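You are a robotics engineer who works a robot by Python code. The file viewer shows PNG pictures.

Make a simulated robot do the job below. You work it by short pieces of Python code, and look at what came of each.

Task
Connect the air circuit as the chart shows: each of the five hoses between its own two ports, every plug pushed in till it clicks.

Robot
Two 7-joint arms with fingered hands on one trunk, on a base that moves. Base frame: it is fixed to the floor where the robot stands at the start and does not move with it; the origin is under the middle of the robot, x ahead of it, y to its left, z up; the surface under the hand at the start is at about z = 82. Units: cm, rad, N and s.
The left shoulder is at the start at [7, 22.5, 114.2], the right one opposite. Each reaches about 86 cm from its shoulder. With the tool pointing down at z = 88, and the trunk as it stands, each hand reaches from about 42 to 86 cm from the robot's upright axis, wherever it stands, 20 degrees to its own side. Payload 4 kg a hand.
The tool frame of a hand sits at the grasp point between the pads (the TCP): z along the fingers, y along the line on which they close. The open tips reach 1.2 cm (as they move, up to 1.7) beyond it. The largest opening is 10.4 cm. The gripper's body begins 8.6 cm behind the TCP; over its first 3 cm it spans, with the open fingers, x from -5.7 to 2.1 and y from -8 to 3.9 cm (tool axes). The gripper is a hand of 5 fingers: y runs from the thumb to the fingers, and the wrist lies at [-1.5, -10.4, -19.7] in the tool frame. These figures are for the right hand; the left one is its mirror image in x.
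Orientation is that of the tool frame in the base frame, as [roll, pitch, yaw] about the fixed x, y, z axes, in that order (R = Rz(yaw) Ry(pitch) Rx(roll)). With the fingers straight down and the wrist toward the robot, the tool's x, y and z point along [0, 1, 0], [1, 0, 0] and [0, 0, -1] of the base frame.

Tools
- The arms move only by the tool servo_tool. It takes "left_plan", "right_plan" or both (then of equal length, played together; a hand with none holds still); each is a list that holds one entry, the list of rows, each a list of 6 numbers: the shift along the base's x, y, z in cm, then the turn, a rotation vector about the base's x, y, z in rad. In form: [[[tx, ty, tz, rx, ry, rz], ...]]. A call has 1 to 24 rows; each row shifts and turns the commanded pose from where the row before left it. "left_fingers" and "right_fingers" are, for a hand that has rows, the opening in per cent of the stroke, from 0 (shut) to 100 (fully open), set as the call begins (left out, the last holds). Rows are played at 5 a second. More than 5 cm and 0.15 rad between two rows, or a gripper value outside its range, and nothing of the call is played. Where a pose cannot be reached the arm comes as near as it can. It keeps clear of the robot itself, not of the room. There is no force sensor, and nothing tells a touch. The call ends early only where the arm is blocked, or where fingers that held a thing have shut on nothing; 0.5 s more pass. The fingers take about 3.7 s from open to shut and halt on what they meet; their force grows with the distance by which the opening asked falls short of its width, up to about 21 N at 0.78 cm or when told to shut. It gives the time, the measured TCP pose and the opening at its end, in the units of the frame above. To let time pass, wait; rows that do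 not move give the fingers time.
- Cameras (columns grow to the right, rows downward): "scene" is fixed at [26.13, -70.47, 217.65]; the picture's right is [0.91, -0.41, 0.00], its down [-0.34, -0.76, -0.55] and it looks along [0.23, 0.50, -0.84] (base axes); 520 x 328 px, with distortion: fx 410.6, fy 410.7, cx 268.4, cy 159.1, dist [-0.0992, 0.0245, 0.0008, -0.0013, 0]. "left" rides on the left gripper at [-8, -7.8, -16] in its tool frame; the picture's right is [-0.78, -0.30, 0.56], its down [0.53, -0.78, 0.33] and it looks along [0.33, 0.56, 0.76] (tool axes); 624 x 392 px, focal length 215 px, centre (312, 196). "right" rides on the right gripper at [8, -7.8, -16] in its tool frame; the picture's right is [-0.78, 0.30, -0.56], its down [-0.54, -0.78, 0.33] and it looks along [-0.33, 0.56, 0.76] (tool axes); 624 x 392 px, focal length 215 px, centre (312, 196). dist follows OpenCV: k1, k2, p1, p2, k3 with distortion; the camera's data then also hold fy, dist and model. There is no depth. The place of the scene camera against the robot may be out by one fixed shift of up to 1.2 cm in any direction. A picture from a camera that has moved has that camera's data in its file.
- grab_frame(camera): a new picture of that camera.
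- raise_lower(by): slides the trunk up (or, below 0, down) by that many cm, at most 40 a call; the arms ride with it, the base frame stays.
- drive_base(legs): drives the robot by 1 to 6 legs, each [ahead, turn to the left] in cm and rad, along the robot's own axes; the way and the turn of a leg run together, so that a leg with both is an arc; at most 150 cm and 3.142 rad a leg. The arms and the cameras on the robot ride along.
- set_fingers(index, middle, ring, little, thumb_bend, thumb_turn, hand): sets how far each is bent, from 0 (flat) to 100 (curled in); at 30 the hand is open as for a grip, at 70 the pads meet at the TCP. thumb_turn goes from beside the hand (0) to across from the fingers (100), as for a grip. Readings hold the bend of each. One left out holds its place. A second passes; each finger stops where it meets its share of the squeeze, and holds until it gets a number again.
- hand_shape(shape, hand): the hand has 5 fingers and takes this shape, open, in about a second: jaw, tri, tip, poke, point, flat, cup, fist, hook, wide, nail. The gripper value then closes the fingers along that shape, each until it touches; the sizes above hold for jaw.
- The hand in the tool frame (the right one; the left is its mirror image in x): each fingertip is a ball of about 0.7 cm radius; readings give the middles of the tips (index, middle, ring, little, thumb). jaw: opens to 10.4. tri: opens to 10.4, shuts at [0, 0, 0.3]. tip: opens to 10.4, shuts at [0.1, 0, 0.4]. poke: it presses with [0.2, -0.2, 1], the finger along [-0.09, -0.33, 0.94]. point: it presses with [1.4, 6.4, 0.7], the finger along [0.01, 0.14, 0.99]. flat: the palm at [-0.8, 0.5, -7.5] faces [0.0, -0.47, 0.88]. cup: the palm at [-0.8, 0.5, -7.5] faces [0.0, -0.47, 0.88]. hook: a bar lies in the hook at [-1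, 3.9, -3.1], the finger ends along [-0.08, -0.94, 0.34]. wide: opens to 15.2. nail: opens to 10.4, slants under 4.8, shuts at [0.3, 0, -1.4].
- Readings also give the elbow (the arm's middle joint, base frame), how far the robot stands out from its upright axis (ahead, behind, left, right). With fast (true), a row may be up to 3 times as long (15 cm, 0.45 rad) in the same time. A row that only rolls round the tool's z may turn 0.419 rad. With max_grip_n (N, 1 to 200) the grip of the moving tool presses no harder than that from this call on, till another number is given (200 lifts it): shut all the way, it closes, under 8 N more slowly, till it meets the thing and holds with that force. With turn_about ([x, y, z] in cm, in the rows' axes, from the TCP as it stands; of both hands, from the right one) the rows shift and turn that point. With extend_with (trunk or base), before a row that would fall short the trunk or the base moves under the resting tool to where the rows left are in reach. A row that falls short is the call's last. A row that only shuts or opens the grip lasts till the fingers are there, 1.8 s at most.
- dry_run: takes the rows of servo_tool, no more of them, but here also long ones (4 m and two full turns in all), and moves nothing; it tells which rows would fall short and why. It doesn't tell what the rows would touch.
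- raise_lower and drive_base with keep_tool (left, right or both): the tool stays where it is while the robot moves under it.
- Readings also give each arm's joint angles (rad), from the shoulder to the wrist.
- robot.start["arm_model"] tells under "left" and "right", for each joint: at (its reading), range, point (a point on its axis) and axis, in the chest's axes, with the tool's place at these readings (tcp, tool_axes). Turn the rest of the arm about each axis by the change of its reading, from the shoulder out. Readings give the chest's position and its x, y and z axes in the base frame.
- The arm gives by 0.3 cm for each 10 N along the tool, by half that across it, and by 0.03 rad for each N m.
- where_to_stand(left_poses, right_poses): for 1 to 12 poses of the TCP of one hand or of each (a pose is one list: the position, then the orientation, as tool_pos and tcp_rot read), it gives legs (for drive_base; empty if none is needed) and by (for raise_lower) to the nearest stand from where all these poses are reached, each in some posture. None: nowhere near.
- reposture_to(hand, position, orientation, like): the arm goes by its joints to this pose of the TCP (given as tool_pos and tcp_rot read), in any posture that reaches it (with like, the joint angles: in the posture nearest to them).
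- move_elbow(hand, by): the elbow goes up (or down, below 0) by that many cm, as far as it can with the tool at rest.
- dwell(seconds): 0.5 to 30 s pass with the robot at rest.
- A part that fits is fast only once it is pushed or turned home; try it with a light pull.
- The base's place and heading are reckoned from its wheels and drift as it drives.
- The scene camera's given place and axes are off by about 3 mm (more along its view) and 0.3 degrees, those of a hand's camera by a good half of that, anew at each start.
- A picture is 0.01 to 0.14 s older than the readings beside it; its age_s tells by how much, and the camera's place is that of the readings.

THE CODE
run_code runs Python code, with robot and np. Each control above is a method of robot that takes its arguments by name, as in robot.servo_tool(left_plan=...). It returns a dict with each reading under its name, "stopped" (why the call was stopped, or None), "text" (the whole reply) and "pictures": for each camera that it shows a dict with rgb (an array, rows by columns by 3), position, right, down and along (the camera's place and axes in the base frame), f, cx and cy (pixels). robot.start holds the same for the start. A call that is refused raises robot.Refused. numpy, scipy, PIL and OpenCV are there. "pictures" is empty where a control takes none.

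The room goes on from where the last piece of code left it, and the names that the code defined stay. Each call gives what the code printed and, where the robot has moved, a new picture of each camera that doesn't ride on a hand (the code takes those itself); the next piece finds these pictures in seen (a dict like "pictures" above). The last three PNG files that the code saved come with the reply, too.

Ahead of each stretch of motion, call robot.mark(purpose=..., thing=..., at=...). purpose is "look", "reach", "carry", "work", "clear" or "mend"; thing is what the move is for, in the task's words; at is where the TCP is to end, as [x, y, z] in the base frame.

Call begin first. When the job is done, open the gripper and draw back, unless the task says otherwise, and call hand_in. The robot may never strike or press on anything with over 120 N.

Request:
begin()

```text
The code runs in /workdir/runs/start0.
time_s: 0.0
left_tool_pos: [50.41, 34.39, 112.93]
left_tcp_rot: [3.141, 0.002, 1.571]
left_gripper_width: 10.35
left_shape: jaw
left_bend: [30.0, 30.0, 30.0, 30.0, 30.0, 97.0]
left_fingertips: [[-0.57, 5.73, 0.32], [1.12, 5.99, 0.41], [2.78, 6.05, -0.01], [4.32, 5.68, -1.9], [0.12, -5.86, 0.19]]
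left_joint angles: [1.148, 0.906, -0.298, 1.915, 1.086, -2.009, 0.503]
left_elbow: [26.65, 48.4, 107.49]
right_tool_pos: [49.18, -14.35, 101.69]
right_tcp_rot: [3.141, 0.001, 1.571]
right_gripper_width: 10.4
right_shape: jaw
right_bend: [30.0, 30.0, 30.0, 30.0, 30.0, 97.0]
right_fingertips: [[0.54, 5.78, 0.38], [-1.05, 5.89, 0.44], [-2.84, 5.89, -0.02], [-4.28, 5.69, -1.9], [0.05, -5.87, 0.19]]
right_joint angles: [1.077, 0.574, -0.723, 2.178, 0.794, -2.011, 1.007]
right_elbow: [32.94, -39.0, 102.25]
trunk travel left (down, up): [-63.7, 30.3]
robot x, y, heading: [0.23, 0.21, -0.002]
stands out: [58.0, 27.0, 56.1, 47.0]
chest position: [0.05, -0.05, 114.23]
chest axes: [[1.0, 0.0, -0.0002], [0.0, 1.0, -0.0001], [0.0002, 0.0001, 1.0]]
at 0 s; pictures: scene
```

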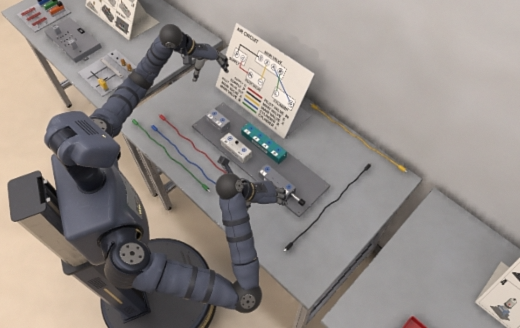

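```python
import numpy as np, cv2
from PIL import Image
print(robot.start.keys())
print(robot.start['arm_model'])
P={}
for c in ['scene','left','right']:
    r=robot.grab_frame(camera=c)
    p=r['pictures'][c]; P[c]=p
    print(c,{k:v for k,v in p.items() if k!='rgb'})
    im=Image.fromarray(p['rgb']); s=3 if c=='scene' else 2
    im.resize((im.width*s,im.height*s),Image.LANCZOS).save(f'{c}.png')
```

```text
dict_keys(['stopped', 'text', 'time_s', 'left_tool_pos', 'left_tcp_rot', 'left_gripper_width', 'left_shape', 'left_bend', 'left_fingertips', 'left_joint angles', 'left_elbow', 'right_tool_pos', 'right_tcp_rot', 'right_gripper_width', 'right_shape', 'right_bend', 'right_fingertips', 'right_joint angles', 'right_elbow', 'trunk travel left (down, up)', 'robot x, y, heading', 'stands out', 'chest position', 'chest axes', 'pictures', 'arm_model'])
{'left': {'at': [1.14878, 0.90635, -0.29897, 1.91428, 1.08612, -2.00922, 0.50265], 'range': [[-1.15192, 2.96706], [-0.40143, 2.56563], [-2.56563, 2.56563], [0.03491, 2.51327], [-2.86234, 2.86234], [-2.00713, 2.00713], [-3.00197, 3.00197]], 'point': [[6.98, 15.49, 0.01], [6.98, 22.49, 0.01], [12.55, 30.28, -2.49], [26.75, 48.11, -6.77], [31.97, 45.14, 1.38], [39.94, 35.94, 18.59], [43.25, 35.94, 14.2]], 'axis': [[0.0, -1.0, -0.0001], [0.4094, -0.0001, 0.9123], [-0.5625, -0.7873, 0.2524], [0.5658, -0.5892, -0.5769], [-0.3782, 0.4363, -0.8165], [-0.3848, -0.8763, -0.29], [-0.6018, -0.0001, 0.7987]], 'slides': [False, False, False, False, False, False, False], 'tcp': [50.38, 34.45, -1.13], 'tool_axes': [[0.0, 1.0, 0.0001], [1.0, 0.0, -0.0001], [-0.0001, 0.0001, -1.0]]}, 'right': {'at': [1.076, 0.57369, -0.72187, 2.17852, 0.79465, -2.0101, 1.00723], 'range': [[-1.15192, 2.96706], [-0.40143, 2.56563], [-2.56563, 2.56563], [0.03491, 2.51327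], [-2.86234, 2.86234], [-2.00713, 2.00713], [-3.00197, 3.00197]], 'point': [[6.98, -15.51, 0.01], [6.98, -22.51, 0.01], [14.3, -27.88, -3.94], [32.72, -39.31, -12.17], [35.99, -31.97, -6.01], [38.72, -15.84, 7.27], [42.03, -15.84, 2.88]], 'axis': [[0.0, -1.0, -0.0001], [-0.4747, 0.0001, -0.8802], [0.7393, -0.5427, -0.3987], [-0.0449, -0.6305, 0.7749], [0.1295, 0.7655, 0.6303], [0.6754, -0.5335, 0.5091], [0.602, 0.0001, -0.7985]], 'slides': [False, False, False, False, False, False, False], 'tcp': [49.16, -14.34, -12.45], 'tool_axes': [[-0.0007, 1.0, -0.0004], [1.0, 0.0007, 0.0002], [0.0002, -0.0004, -1.0]]}}
scene {'position': array([ 26.13, -70.47, 217.65]), 'right': array([ 0.911 , -0.4123,  0.    ]), 'down': array([-0.3447, -0.7616, -0.5487]), 'along': array([ 0.2263,  0.4999, -0.836 ]), 'f': 410.6, 'cx': 268.4, 'cy': 159.1, 'fy': 410.7, 'dist': array([-0.0992,  0.0245,  0.0008, -0.0013,  0.    ]), 'model': 'radial', 'age_s': 0.048}
left {'position': array([ 42.47,  26.47, 128.97]), 'right': array([-0.2967, -0.7767, -0.5557]), 'down': array([-0.7772,  0.5345, -0.3322]), 'along': array([ 0.555 ,  0.3333, -0.7622]), 'f': 214.9, 'cx': 312.0, 'cy': 196.0, 'age_s': 0.032}
right {'position': array([ 41.39,  -6.33, 117.67]), 'right': array([ 0.2969, -0.7749,  0.5582]), 'down': array([-0.7764, -0.5362, -0.3314]), 'along': array([ 0.556 , -0.3349, -0.7607]), 'f': 214.9, 'cx': 312.0, 'cy': 196.0, 'age_s': 0.046}
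at 0 s; pictures: scene.png, left.png, right.png
```

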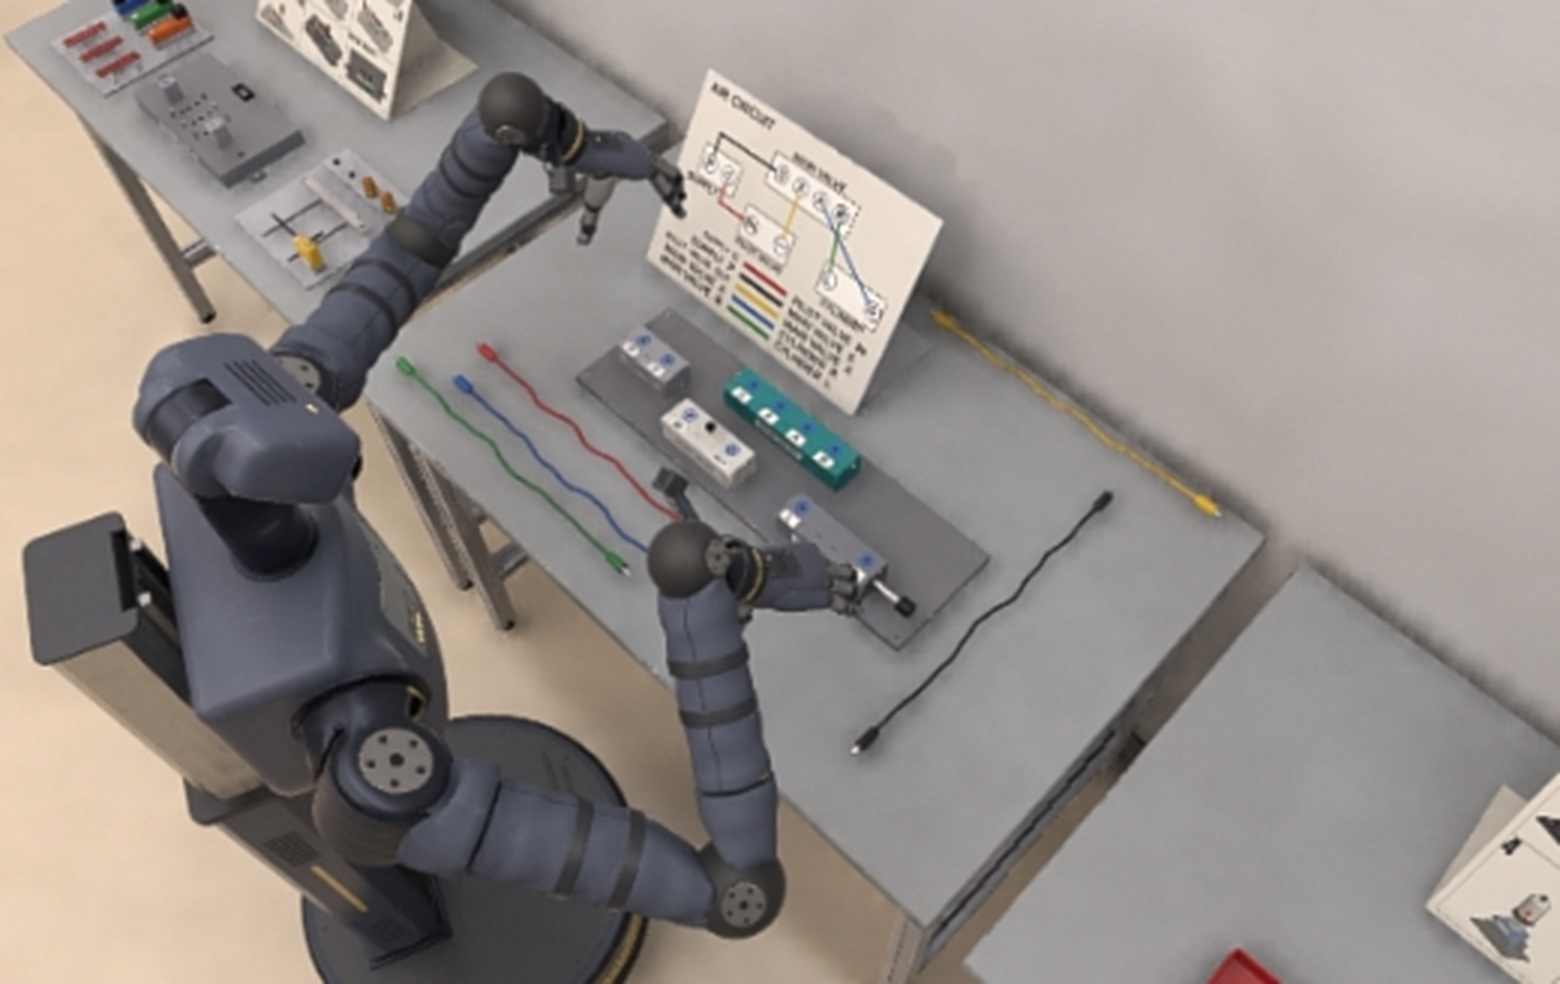

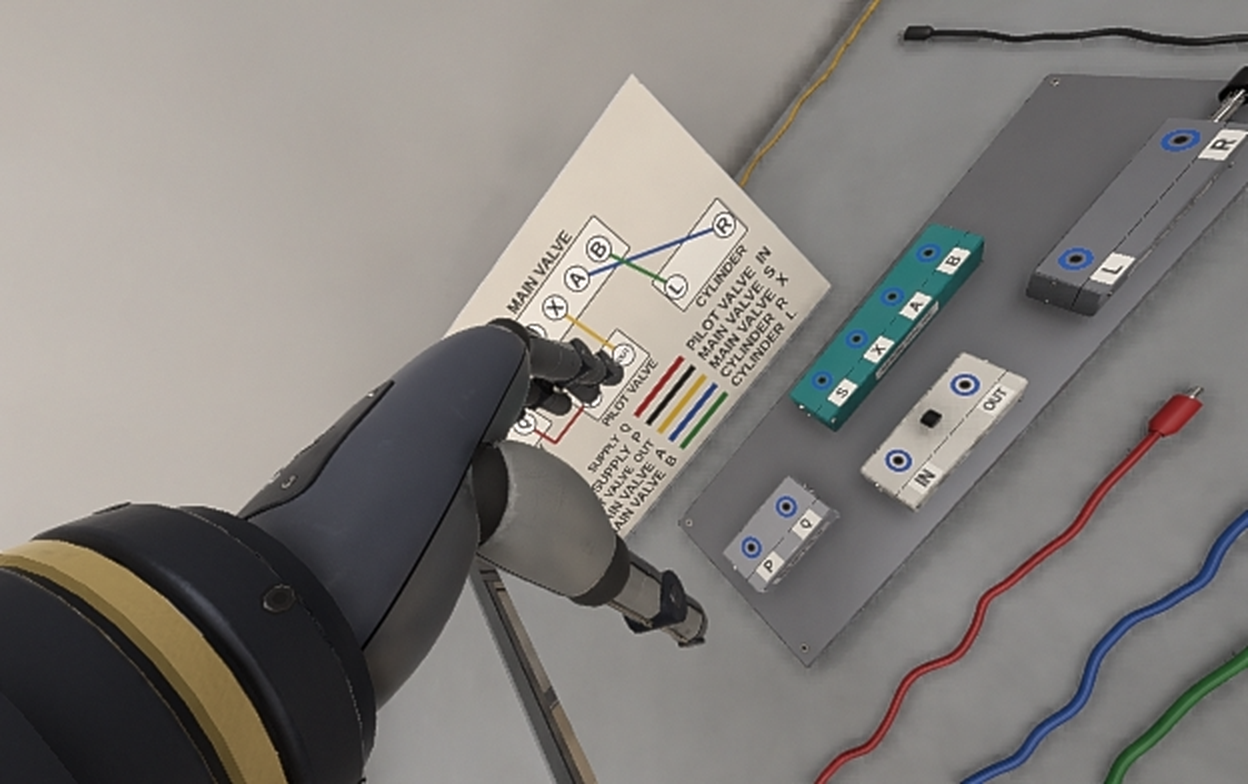

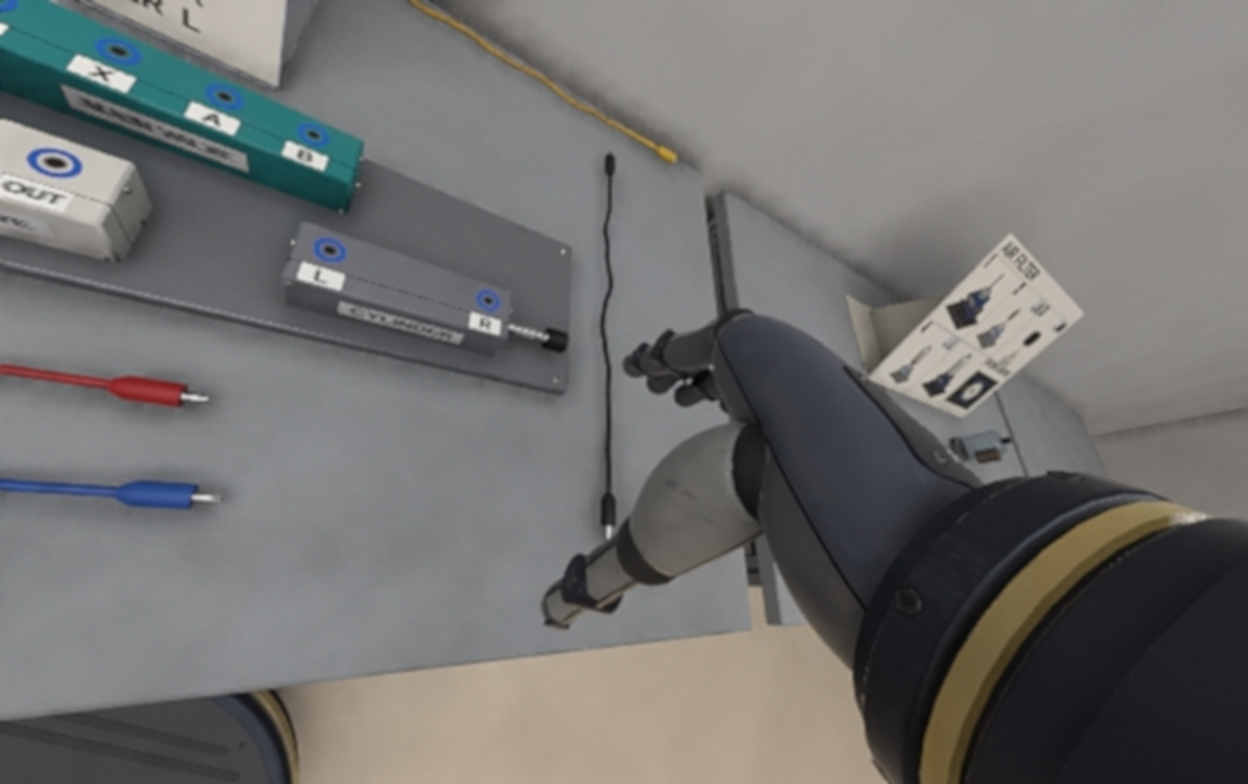

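```python
from scipy.spatial.transform import Rotation as Rot
from PIL import ImageDraw
def crop(p,box,s,name,rot=0,grid=True):
    im=Image.fromarray(p['rgb']).crop(box)
    im=im.resize((im.width*s,im.height*s),Image.BICUBIC)
    if grid and rot==0:
        d=ImageDraw.Draw(im)
        st=10 if s>=6 else 20
        for x in range((box[0]//st+1)*st,box[2],st):
            X=(x-box[0]+0.5)*s; d.line([(X,0),(X,8)],fill=(255,255,0)); d.text((X-8,9),str(x),fill=(255,255,0))
        for y in range((box[1]//st+1)*st,box[3],st):
            Y=(y-box[1]+0.5)*s; d.line([(0,Y),(8,Y)],fill=(255,255,0)); d.text((10,Y-5),str(y),fill=(255,255,0))
    if rot: im=im.rotate(rot,Image.BICUBIC,expand=True)
    im.save(name)
def ray(p,u,v):
    if 'dist' in p:
        K=np.array([[p['f'],0,p['cx']],[0,p['fy'],p['cy']],[0,0,1.]])
        x,y=cv2.undistortPoints(np.array([[[u,v]]],float),K,np.array(p['dist']))[0,0]
    else:
        x,y=(u-p['cx'])/p['f'],(v-p['cy'])/p['f']
    d=x*np.array(p['right'])+y*np.array(p['down'])+np.array(p['along'])
    return np.array(p['position'],float),d/np.linalg.norm(d)
def onz(p,u,v,z):
    o,d=ray(p,u,v); return o+d*(z-o[2])/d[2]
def proj(p,X):
    q=np.array(X,float)-p['position']; x,y,z=q@p['right'],q@p['down'],q@p['along']
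    x/=z;y/=z
    if 'dist' in p:
        k1,k2,p1,p2,k3=p['dist']; r2=x*x+y*y; f=1+k1*r2+k2*r2*r2+k3*r2**3
        x,y=x*f+2*p1*x*y+p2*(r2+2*x*x), y*f+p1*(r2+2*y*y)+2*p2*x*y
        return np.array([p['cx']+p['f']*x,p['cy']+p['fy']*y])
    return np.array([p['cx']+p['f']*x,p['cy']+p['f']*y])
def tri(obs):
    A=np.zeros((3,3));b=np.zeros(3)
    for p,u,v in obs:
        o,d=ray(p,u,v);M=np.eye(3)-np.outer(d,d);A+=M;b+=M@o
    X=np.linalg.solve(A,b)
    return X,[np.round(proj(p,X)-[u,v],2) for p,u,v in obs]
np.set_printoptions(precision=3,suppress=True,linewidth=150)
P0=dict(P)
crop(P['left'],(210,30,430,290),5,'a.png',rot=-52)
crop(P['left'],(340,20,624,340),4,'b.png')
crop(P['scene'],(205,15,325,145),8,'c.png',rot=33)
```

```text
at 0 s; pictures: a.png, b.png, c.png
```

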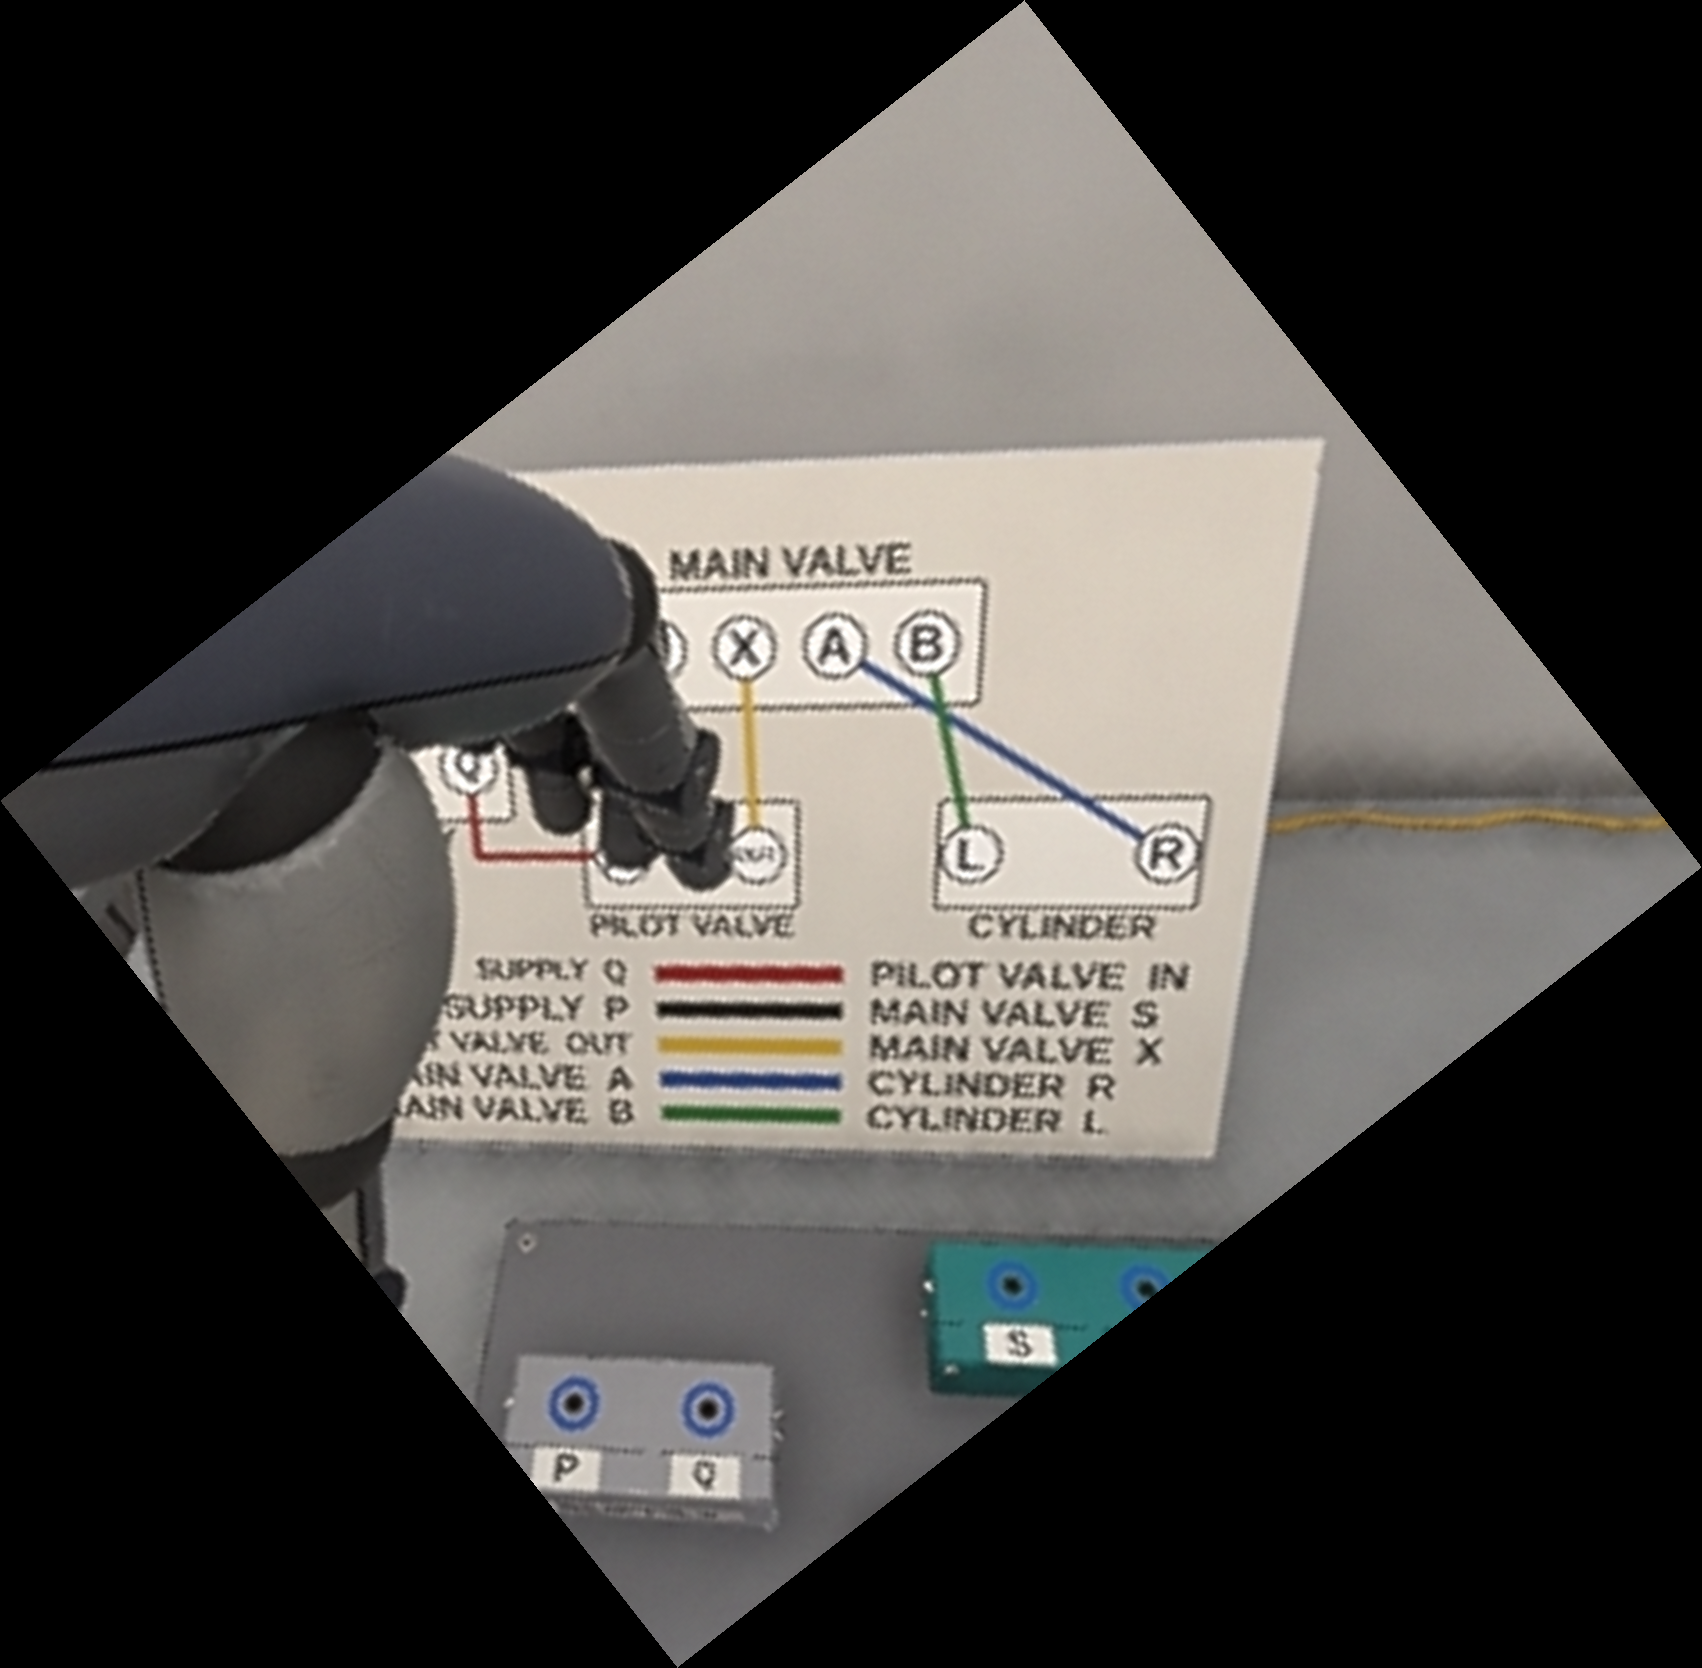

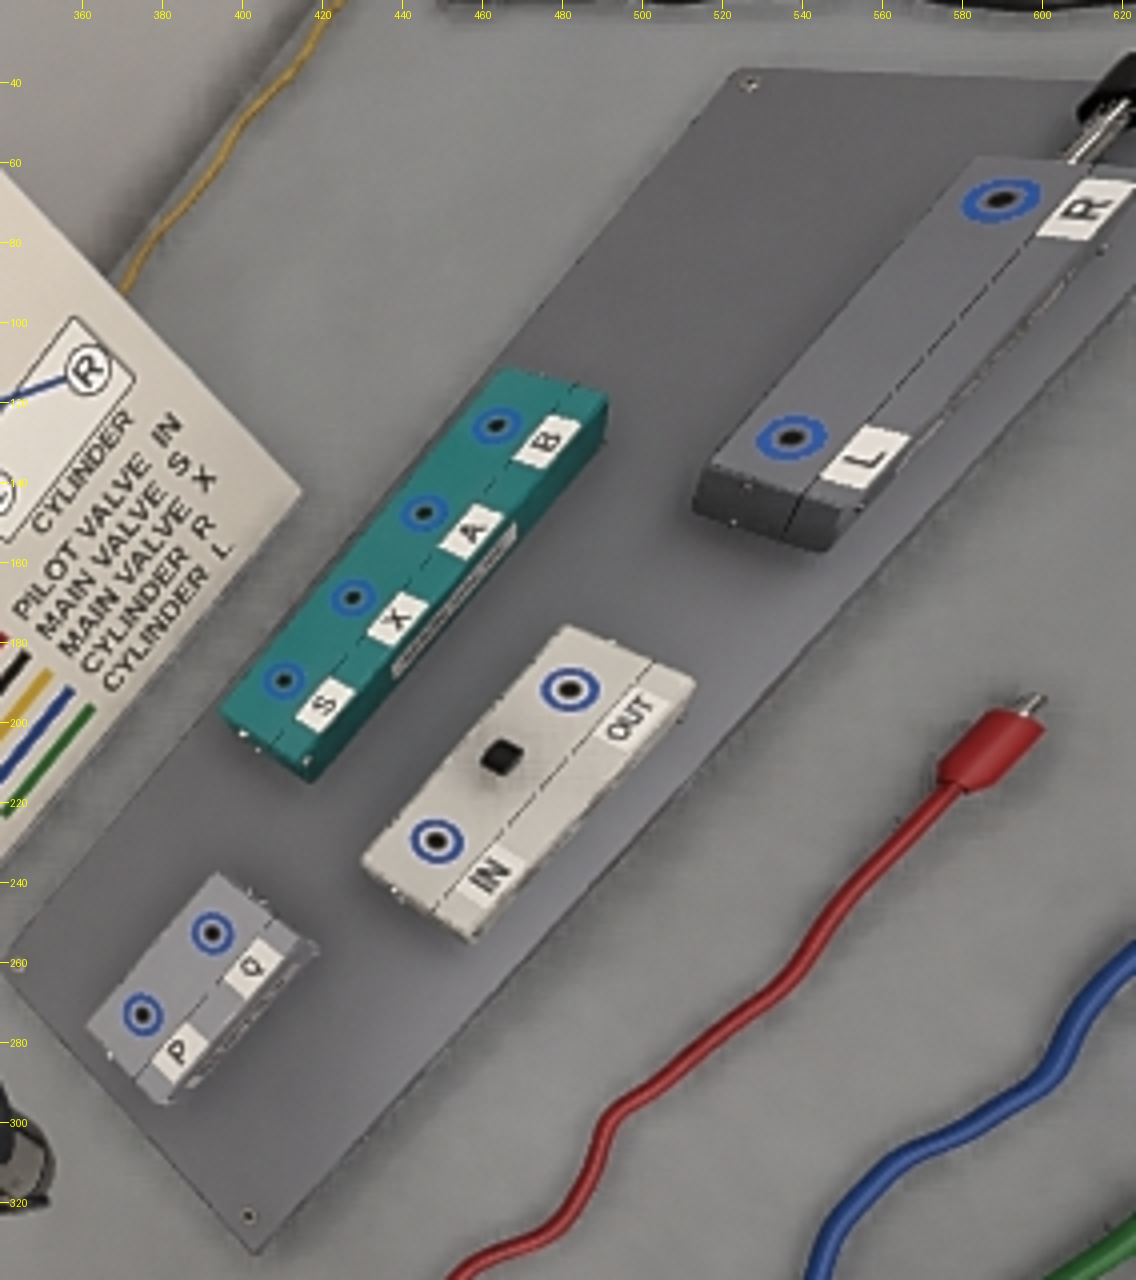

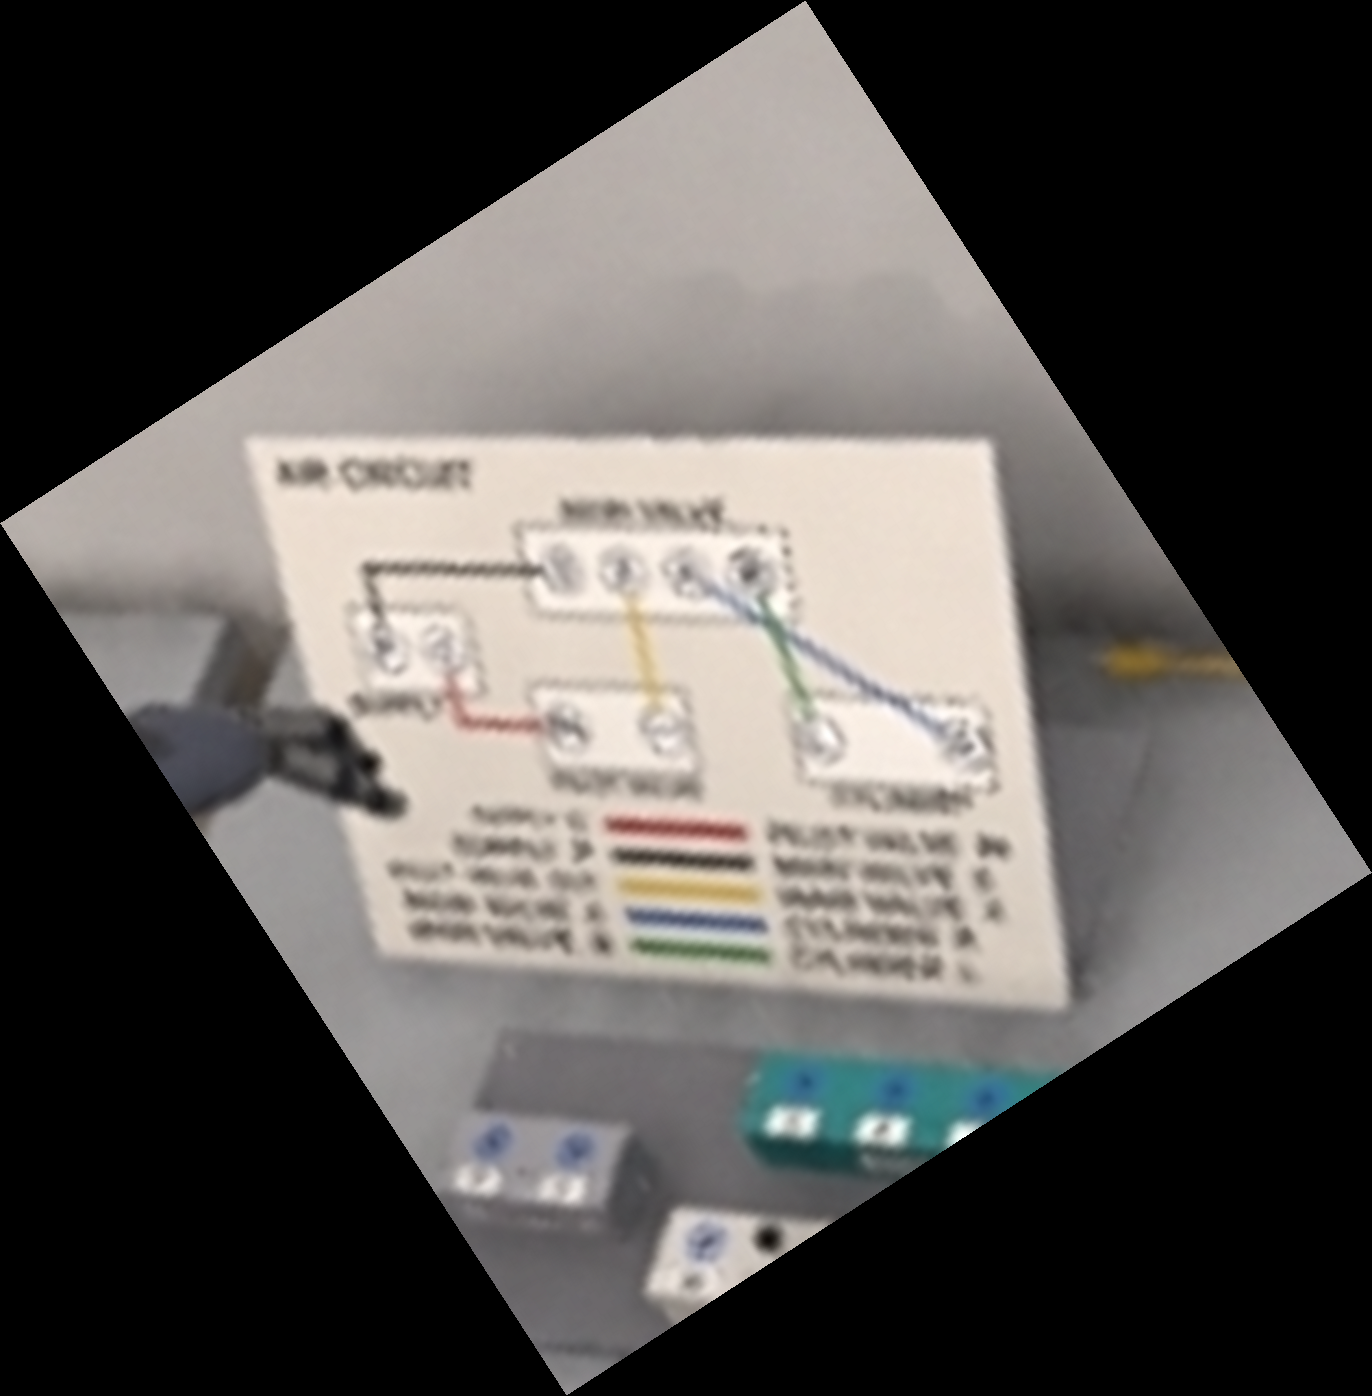

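```python
def darkc(p,u,v,r=3.0):
    g=p['rgb'].astype(float).mean(2)
    for _ in range(4):
        ys,xs=np.mgrid[int(v)-8:int(v)+9,int(u)-8:int(u)+9]
        ok=(ys>=0)&(xs>=0)&(ys<g.shape[0])&(xs<g.shape[1])
        ys,xs=ys[ok],xs[ok]
        m=((xs-u)**2+(ys-v)**2)<=r*r
        gg=g[ys,xs]; lo=gg[m].min(); hi=np.percentile(gg[m],70)
        w=np.clip(hi-gg,0,None)*m
        u,v=(w*xs).sum()/w.sum(),(w*ys).sum()/w.sum()
    return u,v
Lp={'P':(375,273),'Q':(392.5,252.7),'S':(410.4,189.7),'X':(427.7,168.8),'A':(445.5,147.7),'B':(463.7,126),'IN':(448.7,229.7),'OUT':(482,191.8),'L':(537.3,129),'R':(589.7,69.5)}
Rp={'X':(59,25),'A':(112,48),'B':(156,66.5),'OUT':(27,81),'L':(164.5,124.5),'R':(243.5,150)}
Sp={'P':(643/3,341/3),'Q':(667/3,359/3),'S':(753/3,386/3),'X':(780/3,406/3),'A':(807/3,427/3),'B':(835/3,449/3),'IN':(690/3,414/3),'OUT':(732/3,449/3),'L':(802/3,508/3),'R':(867/3,560/3)}
Lp={k:darkc(P0['left'],*v) for k,v in Lp.items()}
Rp={k:darkc(P0['right'],*v,r=4) for k,v in Rp.items()}
for k in Lp:
    if k in Rp: print(k,'LR',tri([(P0['left'],*Lp[k]),(P0['right'],*Rp[k])]))
    print(k,'LS',tri([(P0['left'],*Lp[k]),(P0['scene'],Sp[k][0]-.33,Sp[k][1]-.33)]))
crop(P0['right'],(30,170,130,270),10,'a.png')
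crop(P0['scene'],(120,100,250,210),9,'b.png')
crop(P0['scene'],(270,90,430,260),7,'c.png')
```

```text
P LS (array([50.547, 38.94 , 85.141]), [array([-0.46, -0.91]), array([-0.37,  0.18])])
Q LS (array([52.331, 33.951, 85.873]), [array([-0.5 , -0.78]), array([-0.32,  0.19])])
S LS (array([61.391, 24.815, 85.876]), [array([-0.05, -0.05]), array([-0.  ,  0.02])])
X LR (array([62.905, 20.172, 87.156]), [array([-0.41, -0.96]), array([-1.55,  0.89])])
X LS (array([63.257, 20.075, 86.094]), [array([-0.21, -0.18]), array([-0.07,  0.09])])
A LR (array([64.703, 15.514, 87.241]), [array([-0.39, -0.97]), array([-1.29,  0.86])])
A LS (array([65.048, 15.339, 86.288]), [array([-0.23, -0.18]), array([-0.08,  0.09])])
B LR (array([66.527, 10.892, 87.316]), [array([-0.31, -0.88]), array([-0.99,  0.72])])
B LS (array([66.91 , 10.615, 86.364]), [array([-0.13, -0.09]), array([-0.03,  0.05])])
IN LS (array([51.651, 23.663, 86.251]), [array([-0.93, -1.23]), array([-0.51,  0.27])])
OUT LR (array([54.451, 16.226, 87.161]), [array([-0.81, -1.42]), array([-2.52,  1.34])])
OUT LS (array([54.6  , 16.09 , 86.363]), [array([-0.83, -0.85]), array([-0.38,  0.24])])
L LR (array([58.992,  4.668, 87.393]), [array([-0.65, -1.35]), array([-1.44,  1.11])])
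L LS (array([59.271,  4.196, 86.303]), [array([-0.51, -0.38]), array([-0.18,  0.14])])
R LR (array([62.93 , -5.366, 87.632]), [array([-0.37, -1.3 ]), array([-0.98,  0.82])])
R LS (array([63.347, -6.051, 86.576]), [array([-0.68, -0.38]), array([-0.21,  0.17])])
at 0 s; pictures: a.png, b.png, c.png
```

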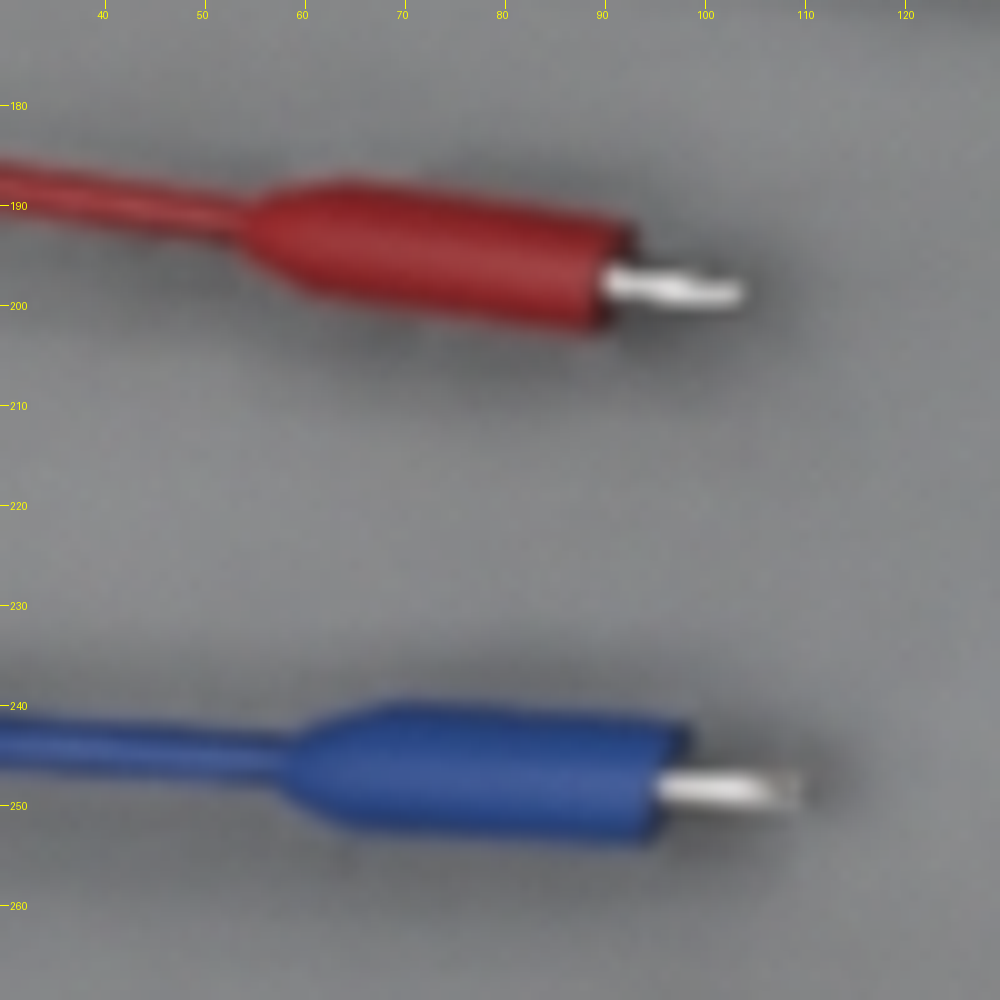

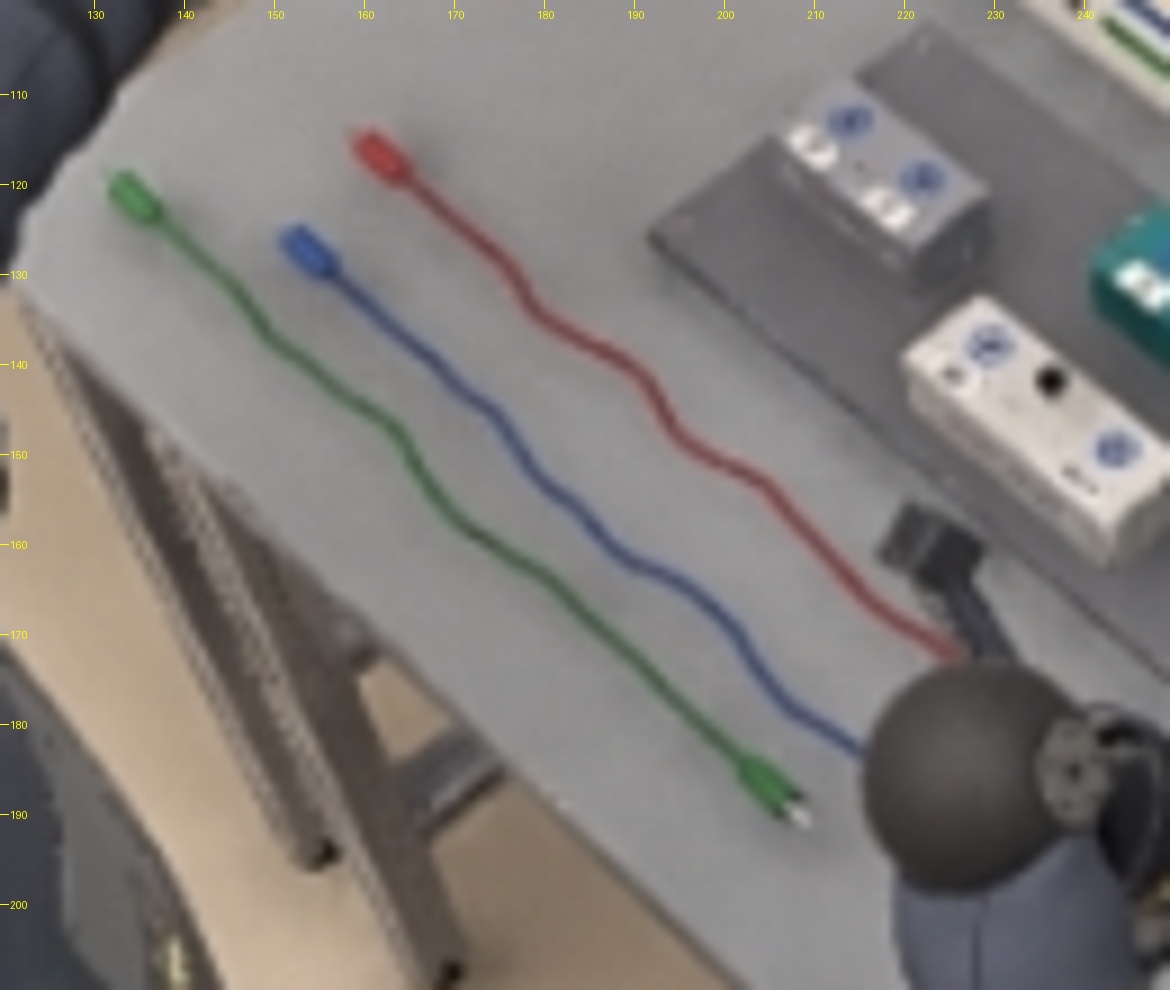

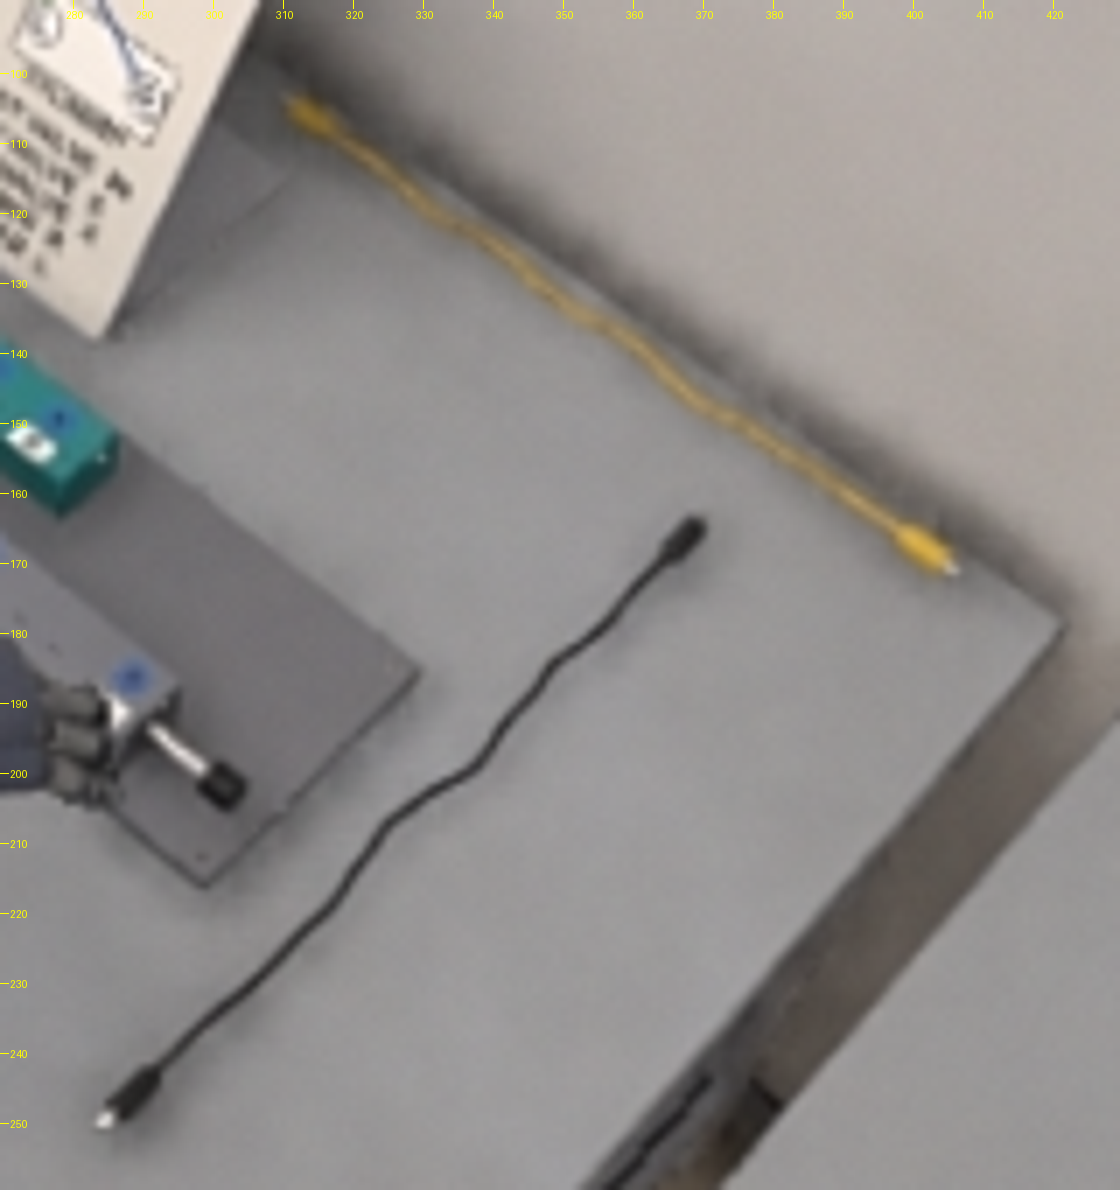

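```python
S,L,R=P0['scene'],P0['left'],P0['right']
print('red tip',tri([(L,599.5,193.5),(R,104,199)]))
print('red face',tri([(L,595,199),(R,91.5,197.5)]))
print('red neck',tri([(L,577,217),(R,53,192)]))
print('board screw',tri([(L,527,40.5),(R,281.3,125.7)]))
print('chart low right',tri([(L,415,142.5),(R,138.5,42.5)]), tri([(L,415,142.5),(S,284,138)]))
print('chart top right',tri([(L,316,37),(S,313.7,74)]))
for nm,u,v in [('red tip',104,199),('red face',91.5,197.5),('red neck',53,192),('r top',75,188.3),('r bot',73.5,201),('blue tip',110,248.7),('blue face',97,248),('blue neck',58,246),('b top',80,240),('b bot',79.5,253.3)]:
    print(nm,onz(R,u,v,82.8))
def topview(p,z,x0=10,x1=115,y0=-50,y1=75,s=10):
    ys=np.arange(y1,y0,-1/s); xs=np.arange(x1,x0,-1/s)
    Y,X=np.meshgrid(ys,xs)
    Q=np.stack([X,Y,np.full_like(X,z)],-1)-p['position']
    x,y,zz=Q@p['right'],Q@p['down'],Q@p['along']; zz=np.where(zz>0.1,zz,1e-3); x/=zz;y/=zz
    if 'dist' in p:
        k1,k2,p1,p2,k3=p['dist']; r2=x*x+y*y; f=1+k1*r2+k2*r2*r2
        x,y=x*f+2*p1*x*y+p2*(r2+2*x*x), y*f+p1*(r2+2*y*y)+2*p2*x*y
    im=cv2.remap(p['rgb'],(p['cx']+p['f']*x).astype('f4'),(p['cy']+p['f']*y).astype('f4'),cv2.INTER_CUBIC)
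    im=Image.fromarray(im); d=ImageDraw.Draw(im,'RGBA')
    st=10 if s<20 else (5 if s<40 else 1)
    for xx in range(int(np.ceil(x0/st))*st,int(x1)+1,st):
        d.line([(0,(x1-xx)*s),(im.width,(x1-xx)*s)],fill=(255,255,0,60)); d.text((2,(x1-xx)*s),str(xx),fill=(255,255,0))
    for yy in range(int(np.ceil(y0/st))*st,int(y1)+1,st):
        d.line([((y1-yy)*s,0),((y1-yy)*s,im.height)],fill=(255,255,0,60)); d.text(((y1-yy)*s,2),str(yy),fill=(255,255,0))
    return im
topview(S,82).save('a.png'); topview(R,82).save('b.png'); topview(L,82).save('c.png')
```

```text
red tip (array([47.928,  4.554, 82.872]), [array([-1.86, -1.97]), array([-2.48,  2.04])])
red face (array([47.467,  5.518, 83.043]), [array([-1.69, -1.78]), array([-2.36,  1.88])])
red neck (array([46.294,  8.57 , 82.777]), [array([-1.64, -1.78]), array([-2.7 ,  1.93])])
board screw (array([77.128, -8.591, 83.522]), [array([-0.03, -0.26]), array([-0.19,  0.13])])
chart low right (array([72.517, 17.943, 82.504]), [array([-0.33, -0.93]), array([-1.14,  0.8 ])]) (array([73.09 , 17.818, 81.321]), [array([-0.24, -0.17]), array([-0.09,  0.12])])
chart top right (array([ 87.183,  23.236, 107.757]), [array([1.57, 0.5 ]), array([ 0.11, -0.81])])
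red tip [48.275  4.557 82.8  ]
red face [47.81   5.586 82.8  ]
red neck [46.585  8.548 82.8  ]
r top [47.942  7.442 82.8  ]
r bot [46.627  6.549 82.8  ]
blue tip [43.598  0.355 82.8  ]
blue face [43.162  1.41  82.8  ]
blue neck [41.959  4.293 82.8  ]
b top [43.254  3.218 82.8  ]
b bot [42.056  2.321 82.8  ]
at 0 s; pictures: a.png, b.png, c.png
```

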